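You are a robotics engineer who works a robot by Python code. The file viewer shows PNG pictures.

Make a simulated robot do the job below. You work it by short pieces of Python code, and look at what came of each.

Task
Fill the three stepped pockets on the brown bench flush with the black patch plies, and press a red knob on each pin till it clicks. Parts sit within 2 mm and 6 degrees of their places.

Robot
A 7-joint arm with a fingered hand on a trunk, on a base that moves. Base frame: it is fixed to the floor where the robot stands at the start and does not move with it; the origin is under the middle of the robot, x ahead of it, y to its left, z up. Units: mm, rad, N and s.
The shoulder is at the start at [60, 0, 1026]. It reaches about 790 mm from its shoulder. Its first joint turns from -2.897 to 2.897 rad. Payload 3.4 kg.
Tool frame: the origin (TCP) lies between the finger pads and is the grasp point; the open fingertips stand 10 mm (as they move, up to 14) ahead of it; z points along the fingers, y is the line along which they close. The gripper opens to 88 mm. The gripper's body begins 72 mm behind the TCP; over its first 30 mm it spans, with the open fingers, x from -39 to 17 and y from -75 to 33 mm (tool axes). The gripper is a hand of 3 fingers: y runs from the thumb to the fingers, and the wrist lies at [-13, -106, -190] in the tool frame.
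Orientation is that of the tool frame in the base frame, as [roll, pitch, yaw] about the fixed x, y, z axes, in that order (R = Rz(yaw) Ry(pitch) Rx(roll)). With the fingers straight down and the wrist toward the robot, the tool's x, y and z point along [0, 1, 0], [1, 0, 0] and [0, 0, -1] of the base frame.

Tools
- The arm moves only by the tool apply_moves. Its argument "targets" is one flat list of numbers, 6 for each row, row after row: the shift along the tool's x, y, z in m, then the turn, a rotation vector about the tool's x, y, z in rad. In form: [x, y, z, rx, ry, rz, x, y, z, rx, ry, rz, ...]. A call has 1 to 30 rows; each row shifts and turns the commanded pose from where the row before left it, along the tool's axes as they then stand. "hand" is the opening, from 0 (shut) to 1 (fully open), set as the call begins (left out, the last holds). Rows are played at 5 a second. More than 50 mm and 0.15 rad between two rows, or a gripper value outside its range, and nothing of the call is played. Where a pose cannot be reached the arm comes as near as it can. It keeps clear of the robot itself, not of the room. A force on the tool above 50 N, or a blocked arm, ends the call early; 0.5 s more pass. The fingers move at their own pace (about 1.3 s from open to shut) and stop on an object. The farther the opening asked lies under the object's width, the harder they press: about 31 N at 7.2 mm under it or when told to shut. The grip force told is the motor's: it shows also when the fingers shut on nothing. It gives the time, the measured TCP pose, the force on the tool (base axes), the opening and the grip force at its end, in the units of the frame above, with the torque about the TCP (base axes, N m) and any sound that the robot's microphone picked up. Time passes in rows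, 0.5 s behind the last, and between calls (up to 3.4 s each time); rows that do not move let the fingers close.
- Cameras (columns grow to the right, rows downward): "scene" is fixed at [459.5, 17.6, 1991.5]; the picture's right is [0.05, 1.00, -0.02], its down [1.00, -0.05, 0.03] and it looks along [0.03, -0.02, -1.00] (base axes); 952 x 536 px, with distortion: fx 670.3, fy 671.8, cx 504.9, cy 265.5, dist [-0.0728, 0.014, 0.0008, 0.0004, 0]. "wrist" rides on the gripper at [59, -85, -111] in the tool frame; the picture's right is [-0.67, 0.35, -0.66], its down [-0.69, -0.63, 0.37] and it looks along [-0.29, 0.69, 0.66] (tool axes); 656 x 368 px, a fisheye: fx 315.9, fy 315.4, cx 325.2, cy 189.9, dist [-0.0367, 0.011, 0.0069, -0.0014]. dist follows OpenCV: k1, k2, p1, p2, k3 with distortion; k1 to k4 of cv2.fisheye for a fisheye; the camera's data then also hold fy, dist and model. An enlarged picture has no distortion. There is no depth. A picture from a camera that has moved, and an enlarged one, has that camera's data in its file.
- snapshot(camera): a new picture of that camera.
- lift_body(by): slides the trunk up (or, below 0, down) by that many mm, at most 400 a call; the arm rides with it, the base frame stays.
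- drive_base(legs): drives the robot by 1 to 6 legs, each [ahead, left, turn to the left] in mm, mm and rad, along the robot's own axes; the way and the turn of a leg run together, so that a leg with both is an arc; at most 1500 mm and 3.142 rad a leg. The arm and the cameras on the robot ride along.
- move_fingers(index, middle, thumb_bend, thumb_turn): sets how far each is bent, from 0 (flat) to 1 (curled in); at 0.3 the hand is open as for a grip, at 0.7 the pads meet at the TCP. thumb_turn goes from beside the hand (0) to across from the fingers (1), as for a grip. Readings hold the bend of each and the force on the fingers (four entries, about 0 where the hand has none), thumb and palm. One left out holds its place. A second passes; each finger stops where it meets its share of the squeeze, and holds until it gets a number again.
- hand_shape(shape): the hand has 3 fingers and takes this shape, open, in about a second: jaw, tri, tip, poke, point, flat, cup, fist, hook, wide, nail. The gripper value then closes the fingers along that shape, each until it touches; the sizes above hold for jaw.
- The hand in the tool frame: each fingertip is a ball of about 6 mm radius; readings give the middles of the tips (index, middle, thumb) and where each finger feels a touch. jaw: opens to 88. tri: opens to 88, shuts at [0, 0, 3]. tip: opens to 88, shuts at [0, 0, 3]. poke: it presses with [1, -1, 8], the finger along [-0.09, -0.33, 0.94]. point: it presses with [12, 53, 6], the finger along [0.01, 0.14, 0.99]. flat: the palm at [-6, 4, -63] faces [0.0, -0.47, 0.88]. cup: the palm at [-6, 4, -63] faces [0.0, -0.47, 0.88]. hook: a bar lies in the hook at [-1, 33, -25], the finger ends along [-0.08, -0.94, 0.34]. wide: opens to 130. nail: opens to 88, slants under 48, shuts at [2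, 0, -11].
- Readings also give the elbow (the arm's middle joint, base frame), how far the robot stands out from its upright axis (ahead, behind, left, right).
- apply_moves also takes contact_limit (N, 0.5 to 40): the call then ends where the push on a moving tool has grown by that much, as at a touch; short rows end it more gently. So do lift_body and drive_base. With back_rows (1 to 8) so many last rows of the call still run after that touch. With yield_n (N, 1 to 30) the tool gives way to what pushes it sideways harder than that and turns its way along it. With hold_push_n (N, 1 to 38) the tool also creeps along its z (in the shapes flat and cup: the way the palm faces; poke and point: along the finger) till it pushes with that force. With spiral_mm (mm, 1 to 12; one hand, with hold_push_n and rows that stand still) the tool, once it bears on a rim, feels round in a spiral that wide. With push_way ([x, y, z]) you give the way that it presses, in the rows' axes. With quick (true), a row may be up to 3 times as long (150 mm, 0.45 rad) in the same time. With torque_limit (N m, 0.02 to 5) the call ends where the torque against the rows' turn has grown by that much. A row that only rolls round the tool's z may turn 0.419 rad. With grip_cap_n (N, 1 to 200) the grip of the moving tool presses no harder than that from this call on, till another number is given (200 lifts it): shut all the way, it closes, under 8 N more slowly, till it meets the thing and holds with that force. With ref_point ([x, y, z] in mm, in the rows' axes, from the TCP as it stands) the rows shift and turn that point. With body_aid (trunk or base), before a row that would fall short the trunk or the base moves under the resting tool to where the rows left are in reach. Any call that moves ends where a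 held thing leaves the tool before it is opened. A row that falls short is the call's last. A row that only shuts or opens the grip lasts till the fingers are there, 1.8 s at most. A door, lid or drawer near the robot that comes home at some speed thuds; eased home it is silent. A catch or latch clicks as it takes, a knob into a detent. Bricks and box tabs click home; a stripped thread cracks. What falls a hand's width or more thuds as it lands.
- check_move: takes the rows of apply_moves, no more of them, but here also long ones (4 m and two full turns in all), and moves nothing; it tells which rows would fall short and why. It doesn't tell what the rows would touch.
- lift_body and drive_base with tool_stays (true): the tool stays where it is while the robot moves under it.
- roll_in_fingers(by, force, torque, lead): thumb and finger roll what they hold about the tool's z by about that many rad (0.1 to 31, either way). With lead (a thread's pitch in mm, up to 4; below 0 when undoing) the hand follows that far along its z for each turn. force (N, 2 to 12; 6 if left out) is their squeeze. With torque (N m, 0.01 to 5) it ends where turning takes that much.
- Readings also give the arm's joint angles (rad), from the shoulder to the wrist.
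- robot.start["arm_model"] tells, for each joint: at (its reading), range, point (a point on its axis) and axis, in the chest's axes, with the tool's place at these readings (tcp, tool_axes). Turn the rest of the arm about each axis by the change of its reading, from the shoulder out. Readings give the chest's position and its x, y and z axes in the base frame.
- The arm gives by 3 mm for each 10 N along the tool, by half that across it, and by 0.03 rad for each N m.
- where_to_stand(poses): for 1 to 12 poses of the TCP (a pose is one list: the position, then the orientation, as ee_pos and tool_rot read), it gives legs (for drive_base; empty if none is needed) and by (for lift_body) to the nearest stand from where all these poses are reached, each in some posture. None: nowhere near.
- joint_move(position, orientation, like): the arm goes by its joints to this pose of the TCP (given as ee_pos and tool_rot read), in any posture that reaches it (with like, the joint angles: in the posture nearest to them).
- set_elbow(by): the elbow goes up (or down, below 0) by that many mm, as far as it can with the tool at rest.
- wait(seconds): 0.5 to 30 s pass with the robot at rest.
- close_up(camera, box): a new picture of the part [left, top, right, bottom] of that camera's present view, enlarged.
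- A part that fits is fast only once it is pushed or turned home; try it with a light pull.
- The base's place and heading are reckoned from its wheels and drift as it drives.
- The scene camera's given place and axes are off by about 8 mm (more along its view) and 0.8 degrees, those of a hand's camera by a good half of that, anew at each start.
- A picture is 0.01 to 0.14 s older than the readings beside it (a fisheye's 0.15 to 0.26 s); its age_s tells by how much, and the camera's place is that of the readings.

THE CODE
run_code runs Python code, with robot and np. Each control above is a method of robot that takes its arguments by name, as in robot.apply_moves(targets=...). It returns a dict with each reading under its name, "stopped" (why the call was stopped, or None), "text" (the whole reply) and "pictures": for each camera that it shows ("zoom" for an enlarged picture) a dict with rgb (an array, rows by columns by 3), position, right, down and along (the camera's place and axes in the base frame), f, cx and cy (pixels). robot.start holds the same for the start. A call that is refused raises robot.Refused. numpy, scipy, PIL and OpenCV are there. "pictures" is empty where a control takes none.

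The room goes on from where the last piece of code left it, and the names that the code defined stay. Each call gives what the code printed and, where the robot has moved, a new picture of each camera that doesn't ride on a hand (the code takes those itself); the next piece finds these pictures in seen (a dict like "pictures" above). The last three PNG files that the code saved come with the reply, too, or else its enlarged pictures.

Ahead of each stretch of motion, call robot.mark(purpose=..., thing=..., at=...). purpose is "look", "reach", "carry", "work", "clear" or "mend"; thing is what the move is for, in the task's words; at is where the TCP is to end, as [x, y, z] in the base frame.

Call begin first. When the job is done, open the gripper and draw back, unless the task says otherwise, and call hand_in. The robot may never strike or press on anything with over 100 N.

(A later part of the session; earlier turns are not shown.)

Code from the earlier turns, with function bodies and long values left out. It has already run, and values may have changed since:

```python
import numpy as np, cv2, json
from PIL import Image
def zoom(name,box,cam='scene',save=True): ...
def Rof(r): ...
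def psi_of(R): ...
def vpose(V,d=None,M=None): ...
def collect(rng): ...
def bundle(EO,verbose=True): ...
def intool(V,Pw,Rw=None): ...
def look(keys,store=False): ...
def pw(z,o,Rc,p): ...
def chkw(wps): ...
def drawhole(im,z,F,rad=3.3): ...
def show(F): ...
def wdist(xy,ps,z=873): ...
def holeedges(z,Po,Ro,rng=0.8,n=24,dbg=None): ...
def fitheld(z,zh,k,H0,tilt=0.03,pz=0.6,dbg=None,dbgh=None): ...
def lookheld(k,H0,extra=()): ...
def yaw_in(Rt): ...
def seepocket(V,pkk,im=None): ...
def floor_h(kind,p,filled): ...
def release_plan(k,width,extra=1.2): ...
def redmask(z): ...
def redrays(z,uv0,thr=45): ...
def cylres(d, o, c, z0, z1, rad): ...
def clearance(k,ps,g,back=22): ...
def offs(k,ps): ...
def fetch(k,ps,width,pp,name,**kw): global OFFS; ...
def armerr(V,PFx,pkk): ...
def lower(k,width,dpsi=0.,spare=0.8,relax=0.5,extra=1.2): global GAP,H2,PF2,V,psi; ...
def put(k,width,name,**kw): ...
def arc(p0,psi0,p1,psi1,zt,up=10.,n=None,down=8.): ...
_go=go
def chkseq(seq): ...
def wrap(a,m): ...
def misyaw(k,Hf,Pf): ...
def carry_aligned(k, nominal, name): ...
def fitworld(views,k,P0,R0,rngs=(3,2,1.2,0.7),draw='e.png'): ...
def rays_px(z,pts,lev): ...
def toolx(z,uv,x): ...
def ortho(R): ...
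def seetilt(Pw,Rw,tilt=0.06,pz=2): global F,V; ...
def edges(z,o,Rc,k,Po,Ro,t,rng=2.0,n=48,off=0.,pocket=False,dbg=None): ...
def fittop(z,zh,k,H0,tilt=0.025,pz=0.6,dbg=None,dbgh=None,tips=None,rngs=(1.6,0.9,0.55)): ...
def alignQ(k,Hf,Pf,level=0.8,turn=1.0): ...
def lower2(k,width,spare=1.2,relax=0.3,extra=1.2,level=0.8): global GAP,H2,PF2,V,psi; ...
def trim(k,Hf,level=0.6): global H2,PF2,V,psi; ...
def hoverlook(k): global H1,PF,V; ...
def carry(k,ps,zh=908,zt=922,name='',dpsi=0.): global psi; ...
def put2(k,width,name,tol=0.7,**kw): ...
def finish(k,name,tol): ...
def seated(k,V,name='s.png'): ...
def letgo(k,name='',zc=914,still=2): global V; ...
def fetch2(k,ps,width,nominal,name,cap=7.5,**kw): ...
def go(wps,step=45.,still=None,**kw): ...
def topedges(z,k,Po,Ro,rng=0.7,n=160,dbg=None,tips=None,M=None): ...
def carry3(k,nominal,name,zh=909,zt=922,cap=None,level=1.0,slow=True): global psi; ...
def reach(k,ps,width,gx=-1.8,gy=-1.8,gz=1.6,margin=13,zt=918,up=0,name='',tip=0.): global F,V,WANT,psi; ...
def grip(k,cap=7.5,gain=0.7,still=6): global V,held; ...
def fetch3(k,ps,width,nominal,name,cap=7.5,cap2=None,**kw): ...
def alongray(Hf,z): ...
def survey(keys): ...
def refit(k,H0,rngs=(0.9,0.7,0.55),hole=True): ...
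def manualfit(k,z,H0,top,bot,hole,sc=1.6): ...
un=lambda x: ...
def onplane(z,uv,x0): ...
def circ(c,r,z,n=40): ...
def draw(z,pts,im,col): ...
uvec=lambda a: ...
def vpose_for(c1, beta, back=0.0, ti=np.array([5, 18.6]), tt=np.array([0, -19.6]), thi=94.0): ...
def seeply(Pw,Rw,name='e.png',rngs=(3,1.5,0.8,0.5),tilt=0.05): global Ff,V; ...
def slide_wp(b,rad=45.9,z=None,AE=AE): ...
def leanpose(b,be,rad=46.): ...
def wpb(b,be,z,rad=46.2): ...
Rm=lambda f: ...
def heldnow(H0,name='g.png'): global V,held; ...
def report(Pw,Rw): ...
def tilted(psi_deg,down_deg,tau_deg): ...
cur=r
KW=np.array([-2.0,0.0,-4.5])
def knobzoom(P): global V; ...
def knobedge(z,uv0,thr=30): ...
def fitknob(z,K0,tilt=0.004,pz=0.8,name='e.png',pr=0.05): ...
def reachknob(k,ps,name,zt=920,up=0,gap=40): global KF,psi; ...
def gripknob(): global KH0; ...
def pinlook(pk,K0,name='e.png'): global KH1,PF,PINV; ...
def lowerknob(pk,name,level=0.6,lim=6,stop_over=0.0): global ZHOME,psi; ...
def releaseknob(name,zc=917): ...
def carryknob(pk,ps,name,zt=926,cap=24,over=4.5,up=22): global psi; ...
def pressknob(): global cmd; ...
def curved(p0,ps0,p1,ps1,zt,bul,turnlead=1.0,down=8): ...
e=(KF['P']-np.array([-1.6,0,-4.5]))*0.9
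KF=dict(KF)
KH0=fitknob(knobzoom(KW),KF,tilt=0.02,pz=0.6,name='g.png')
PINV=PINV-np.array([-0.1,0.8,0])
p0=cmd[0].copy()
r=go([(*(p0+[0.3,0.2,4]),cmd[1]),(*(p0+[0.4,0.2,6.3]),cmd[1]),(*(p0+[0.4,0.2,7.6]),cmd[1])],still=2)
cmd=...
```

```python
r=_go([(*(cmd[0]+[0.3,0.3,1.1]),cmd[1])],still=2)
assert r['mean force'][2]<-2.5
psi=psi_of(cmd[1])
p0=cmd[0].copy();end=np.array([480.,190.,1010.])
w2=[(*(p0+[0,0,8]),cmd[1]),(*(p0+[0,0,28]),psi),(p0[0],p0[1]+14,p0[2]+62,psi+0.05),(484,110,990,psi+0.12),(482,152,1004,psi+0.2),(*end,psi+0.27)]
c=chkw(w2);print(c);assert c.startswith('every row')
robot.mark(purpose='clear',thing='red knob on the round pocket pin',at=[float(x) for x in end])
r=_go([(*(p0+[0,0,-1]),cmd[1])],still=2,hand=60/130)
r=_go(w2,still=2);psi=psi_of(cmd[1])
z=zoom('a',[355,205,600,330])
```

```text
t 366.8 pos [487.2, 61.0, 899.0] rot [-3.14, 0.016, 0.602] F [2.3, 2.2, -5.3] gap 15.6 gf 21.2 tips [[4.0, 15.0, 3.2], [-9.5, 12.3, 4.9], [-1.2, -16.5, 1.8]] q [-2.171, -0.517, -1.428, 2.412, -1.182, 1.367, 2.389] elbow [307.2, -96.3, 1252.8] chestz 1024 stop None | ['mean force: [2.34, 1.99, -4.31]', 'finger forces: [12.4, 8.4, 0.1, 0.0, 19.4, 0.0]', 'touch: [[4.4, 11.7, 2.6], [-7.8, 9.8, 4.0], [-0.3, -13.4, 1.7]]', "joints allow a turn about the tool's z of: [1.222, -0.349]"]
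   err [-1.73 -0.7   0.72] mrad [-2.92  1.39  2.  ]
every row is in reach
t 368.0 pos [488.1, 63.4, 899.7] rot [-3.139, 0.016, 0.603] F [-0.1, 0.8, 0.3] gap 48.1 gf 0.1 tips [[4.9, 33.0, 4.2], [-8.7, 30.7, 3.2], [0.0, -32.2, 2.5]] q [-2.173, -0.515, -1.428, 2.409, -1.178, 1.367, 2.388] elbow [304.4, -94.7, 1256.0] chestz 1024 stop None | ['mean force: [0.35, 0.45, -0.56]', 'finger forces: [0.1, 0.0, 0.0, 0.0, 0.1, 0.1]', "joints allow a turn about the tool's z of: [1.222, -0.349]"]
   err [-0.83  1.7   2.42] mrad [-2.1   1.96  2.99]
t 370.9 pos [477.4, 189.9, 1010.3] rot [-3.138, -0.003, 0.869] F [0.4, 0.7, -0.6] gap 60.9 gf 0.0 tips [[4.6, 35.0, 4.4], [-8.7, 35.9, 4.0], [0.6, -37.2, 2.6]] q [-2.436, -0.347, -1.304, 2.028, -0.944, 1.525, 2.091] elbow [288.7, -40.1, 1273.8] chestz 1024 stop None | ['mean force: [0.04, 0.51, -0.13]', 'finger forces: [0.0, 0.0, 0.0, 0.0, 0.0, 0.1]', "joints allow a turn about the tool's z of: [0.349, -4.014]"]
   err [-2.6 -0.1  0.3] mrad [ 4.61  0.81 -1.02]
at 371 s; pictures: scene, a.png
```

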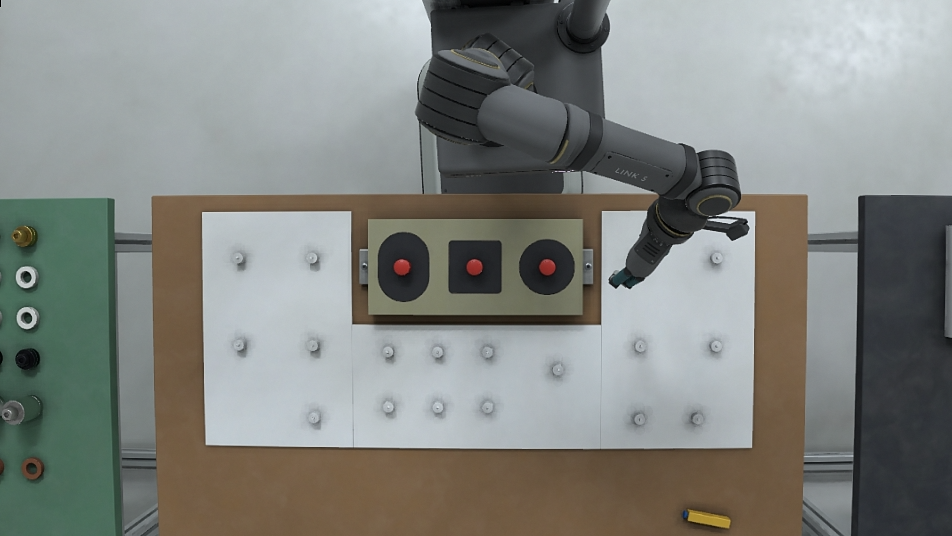

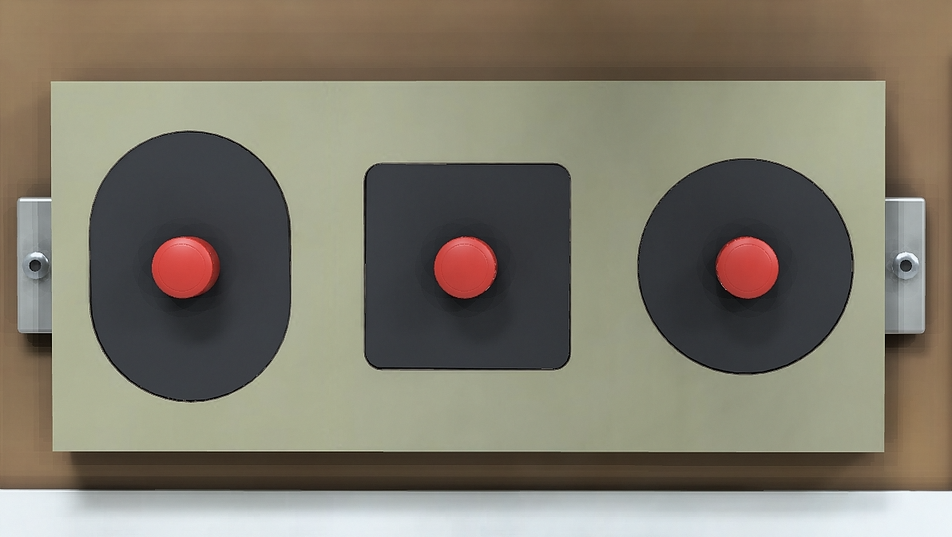

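```python
V=look(['PO','PS','PC'],False);tl=[]
for pk in ('PO','PS','PC'):
    if pk in V['z']: tl.append(np.clip(V['z'][pk]['rgb']*1.2,0,255).astype(np.uint8))
Image.fromarray(np.hstack(tl)).save('t.png')
s=robot.snapshot(camera='scene')['pictures']['scene']['rgb']
Image.fromarray(np.vstack([robot.start['pictures']['scene']['rgb'],s])).save('c.png')
```

```text
at 371 s; pictures: t.png, c.png
```

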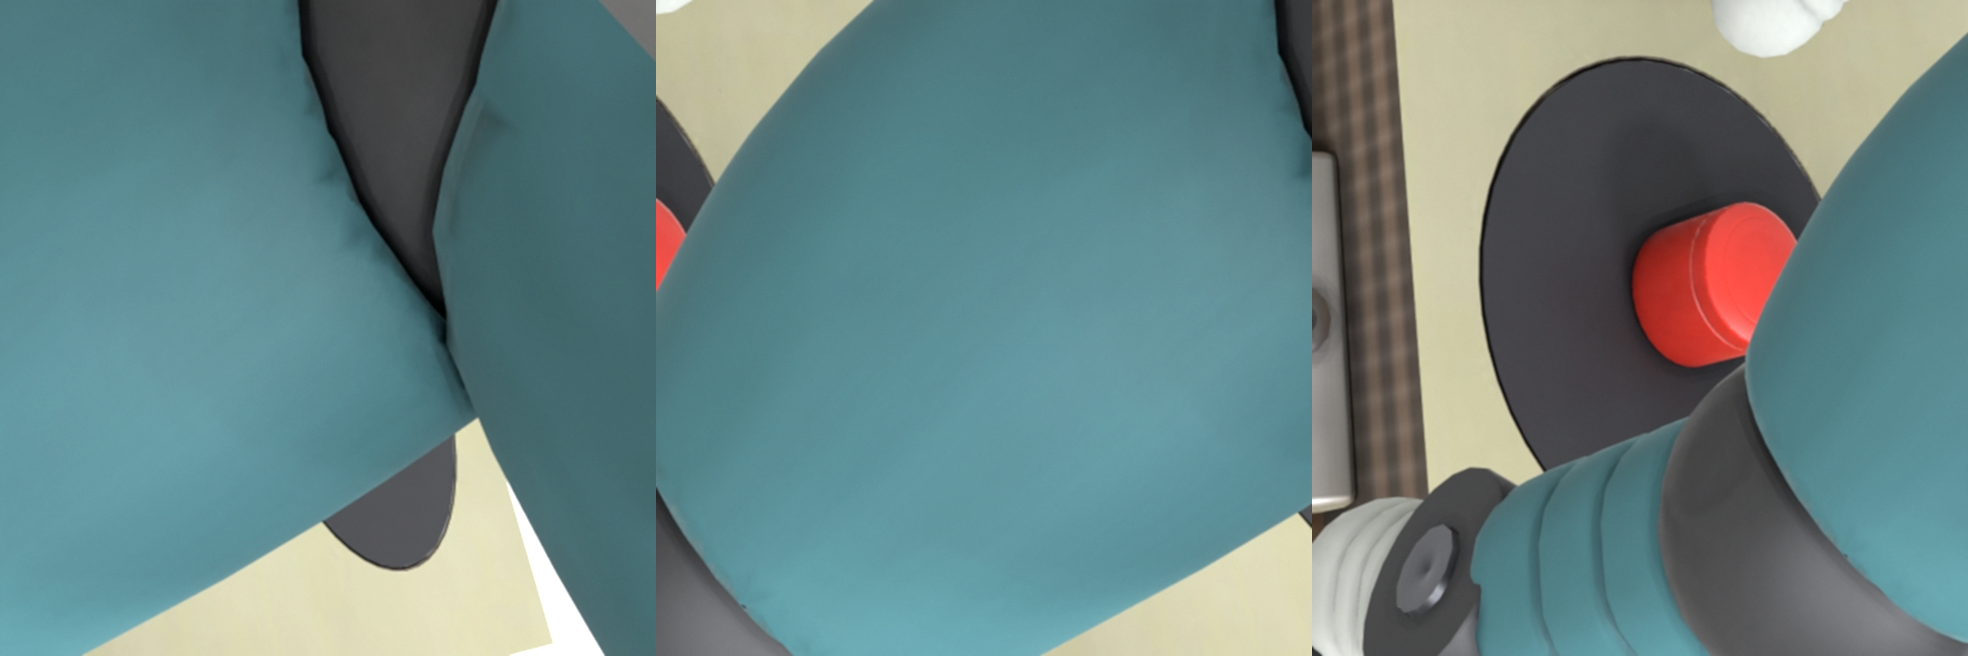

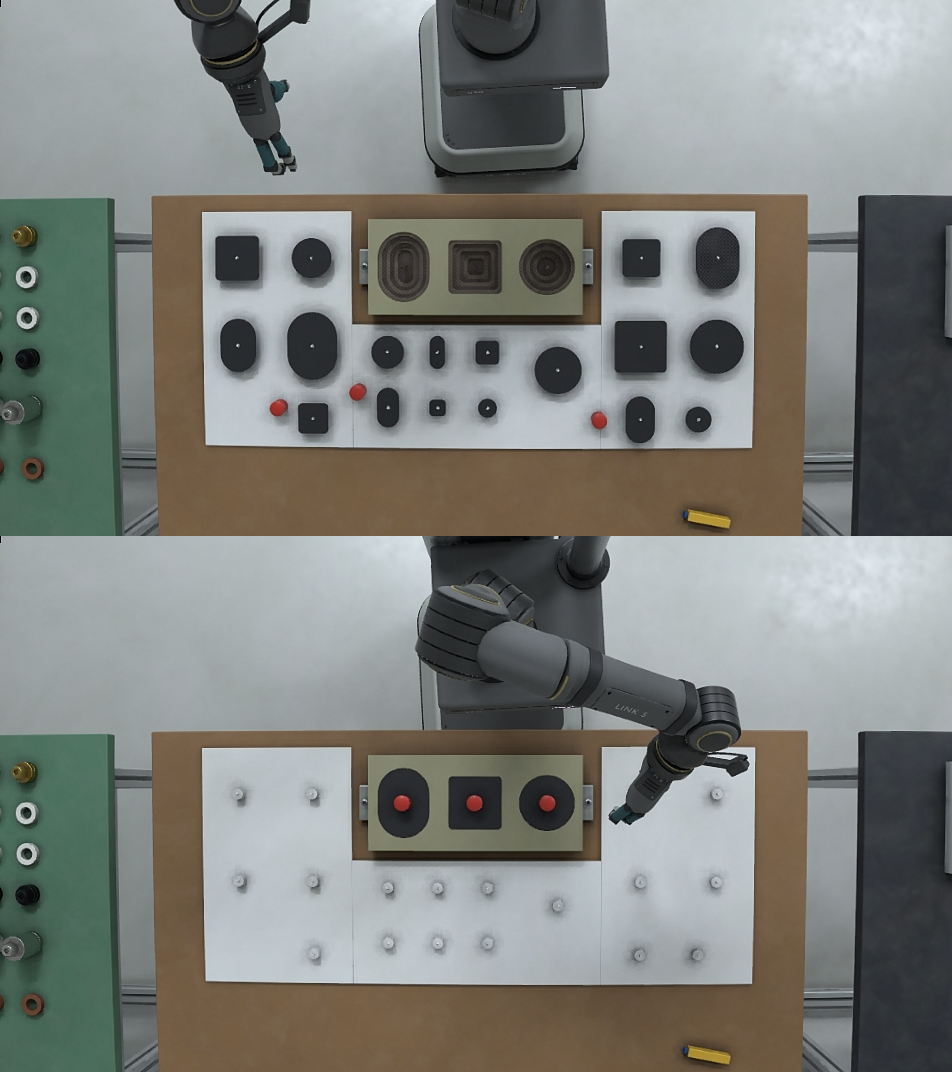

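Request:
hand_in()

```text
Handed in.
```

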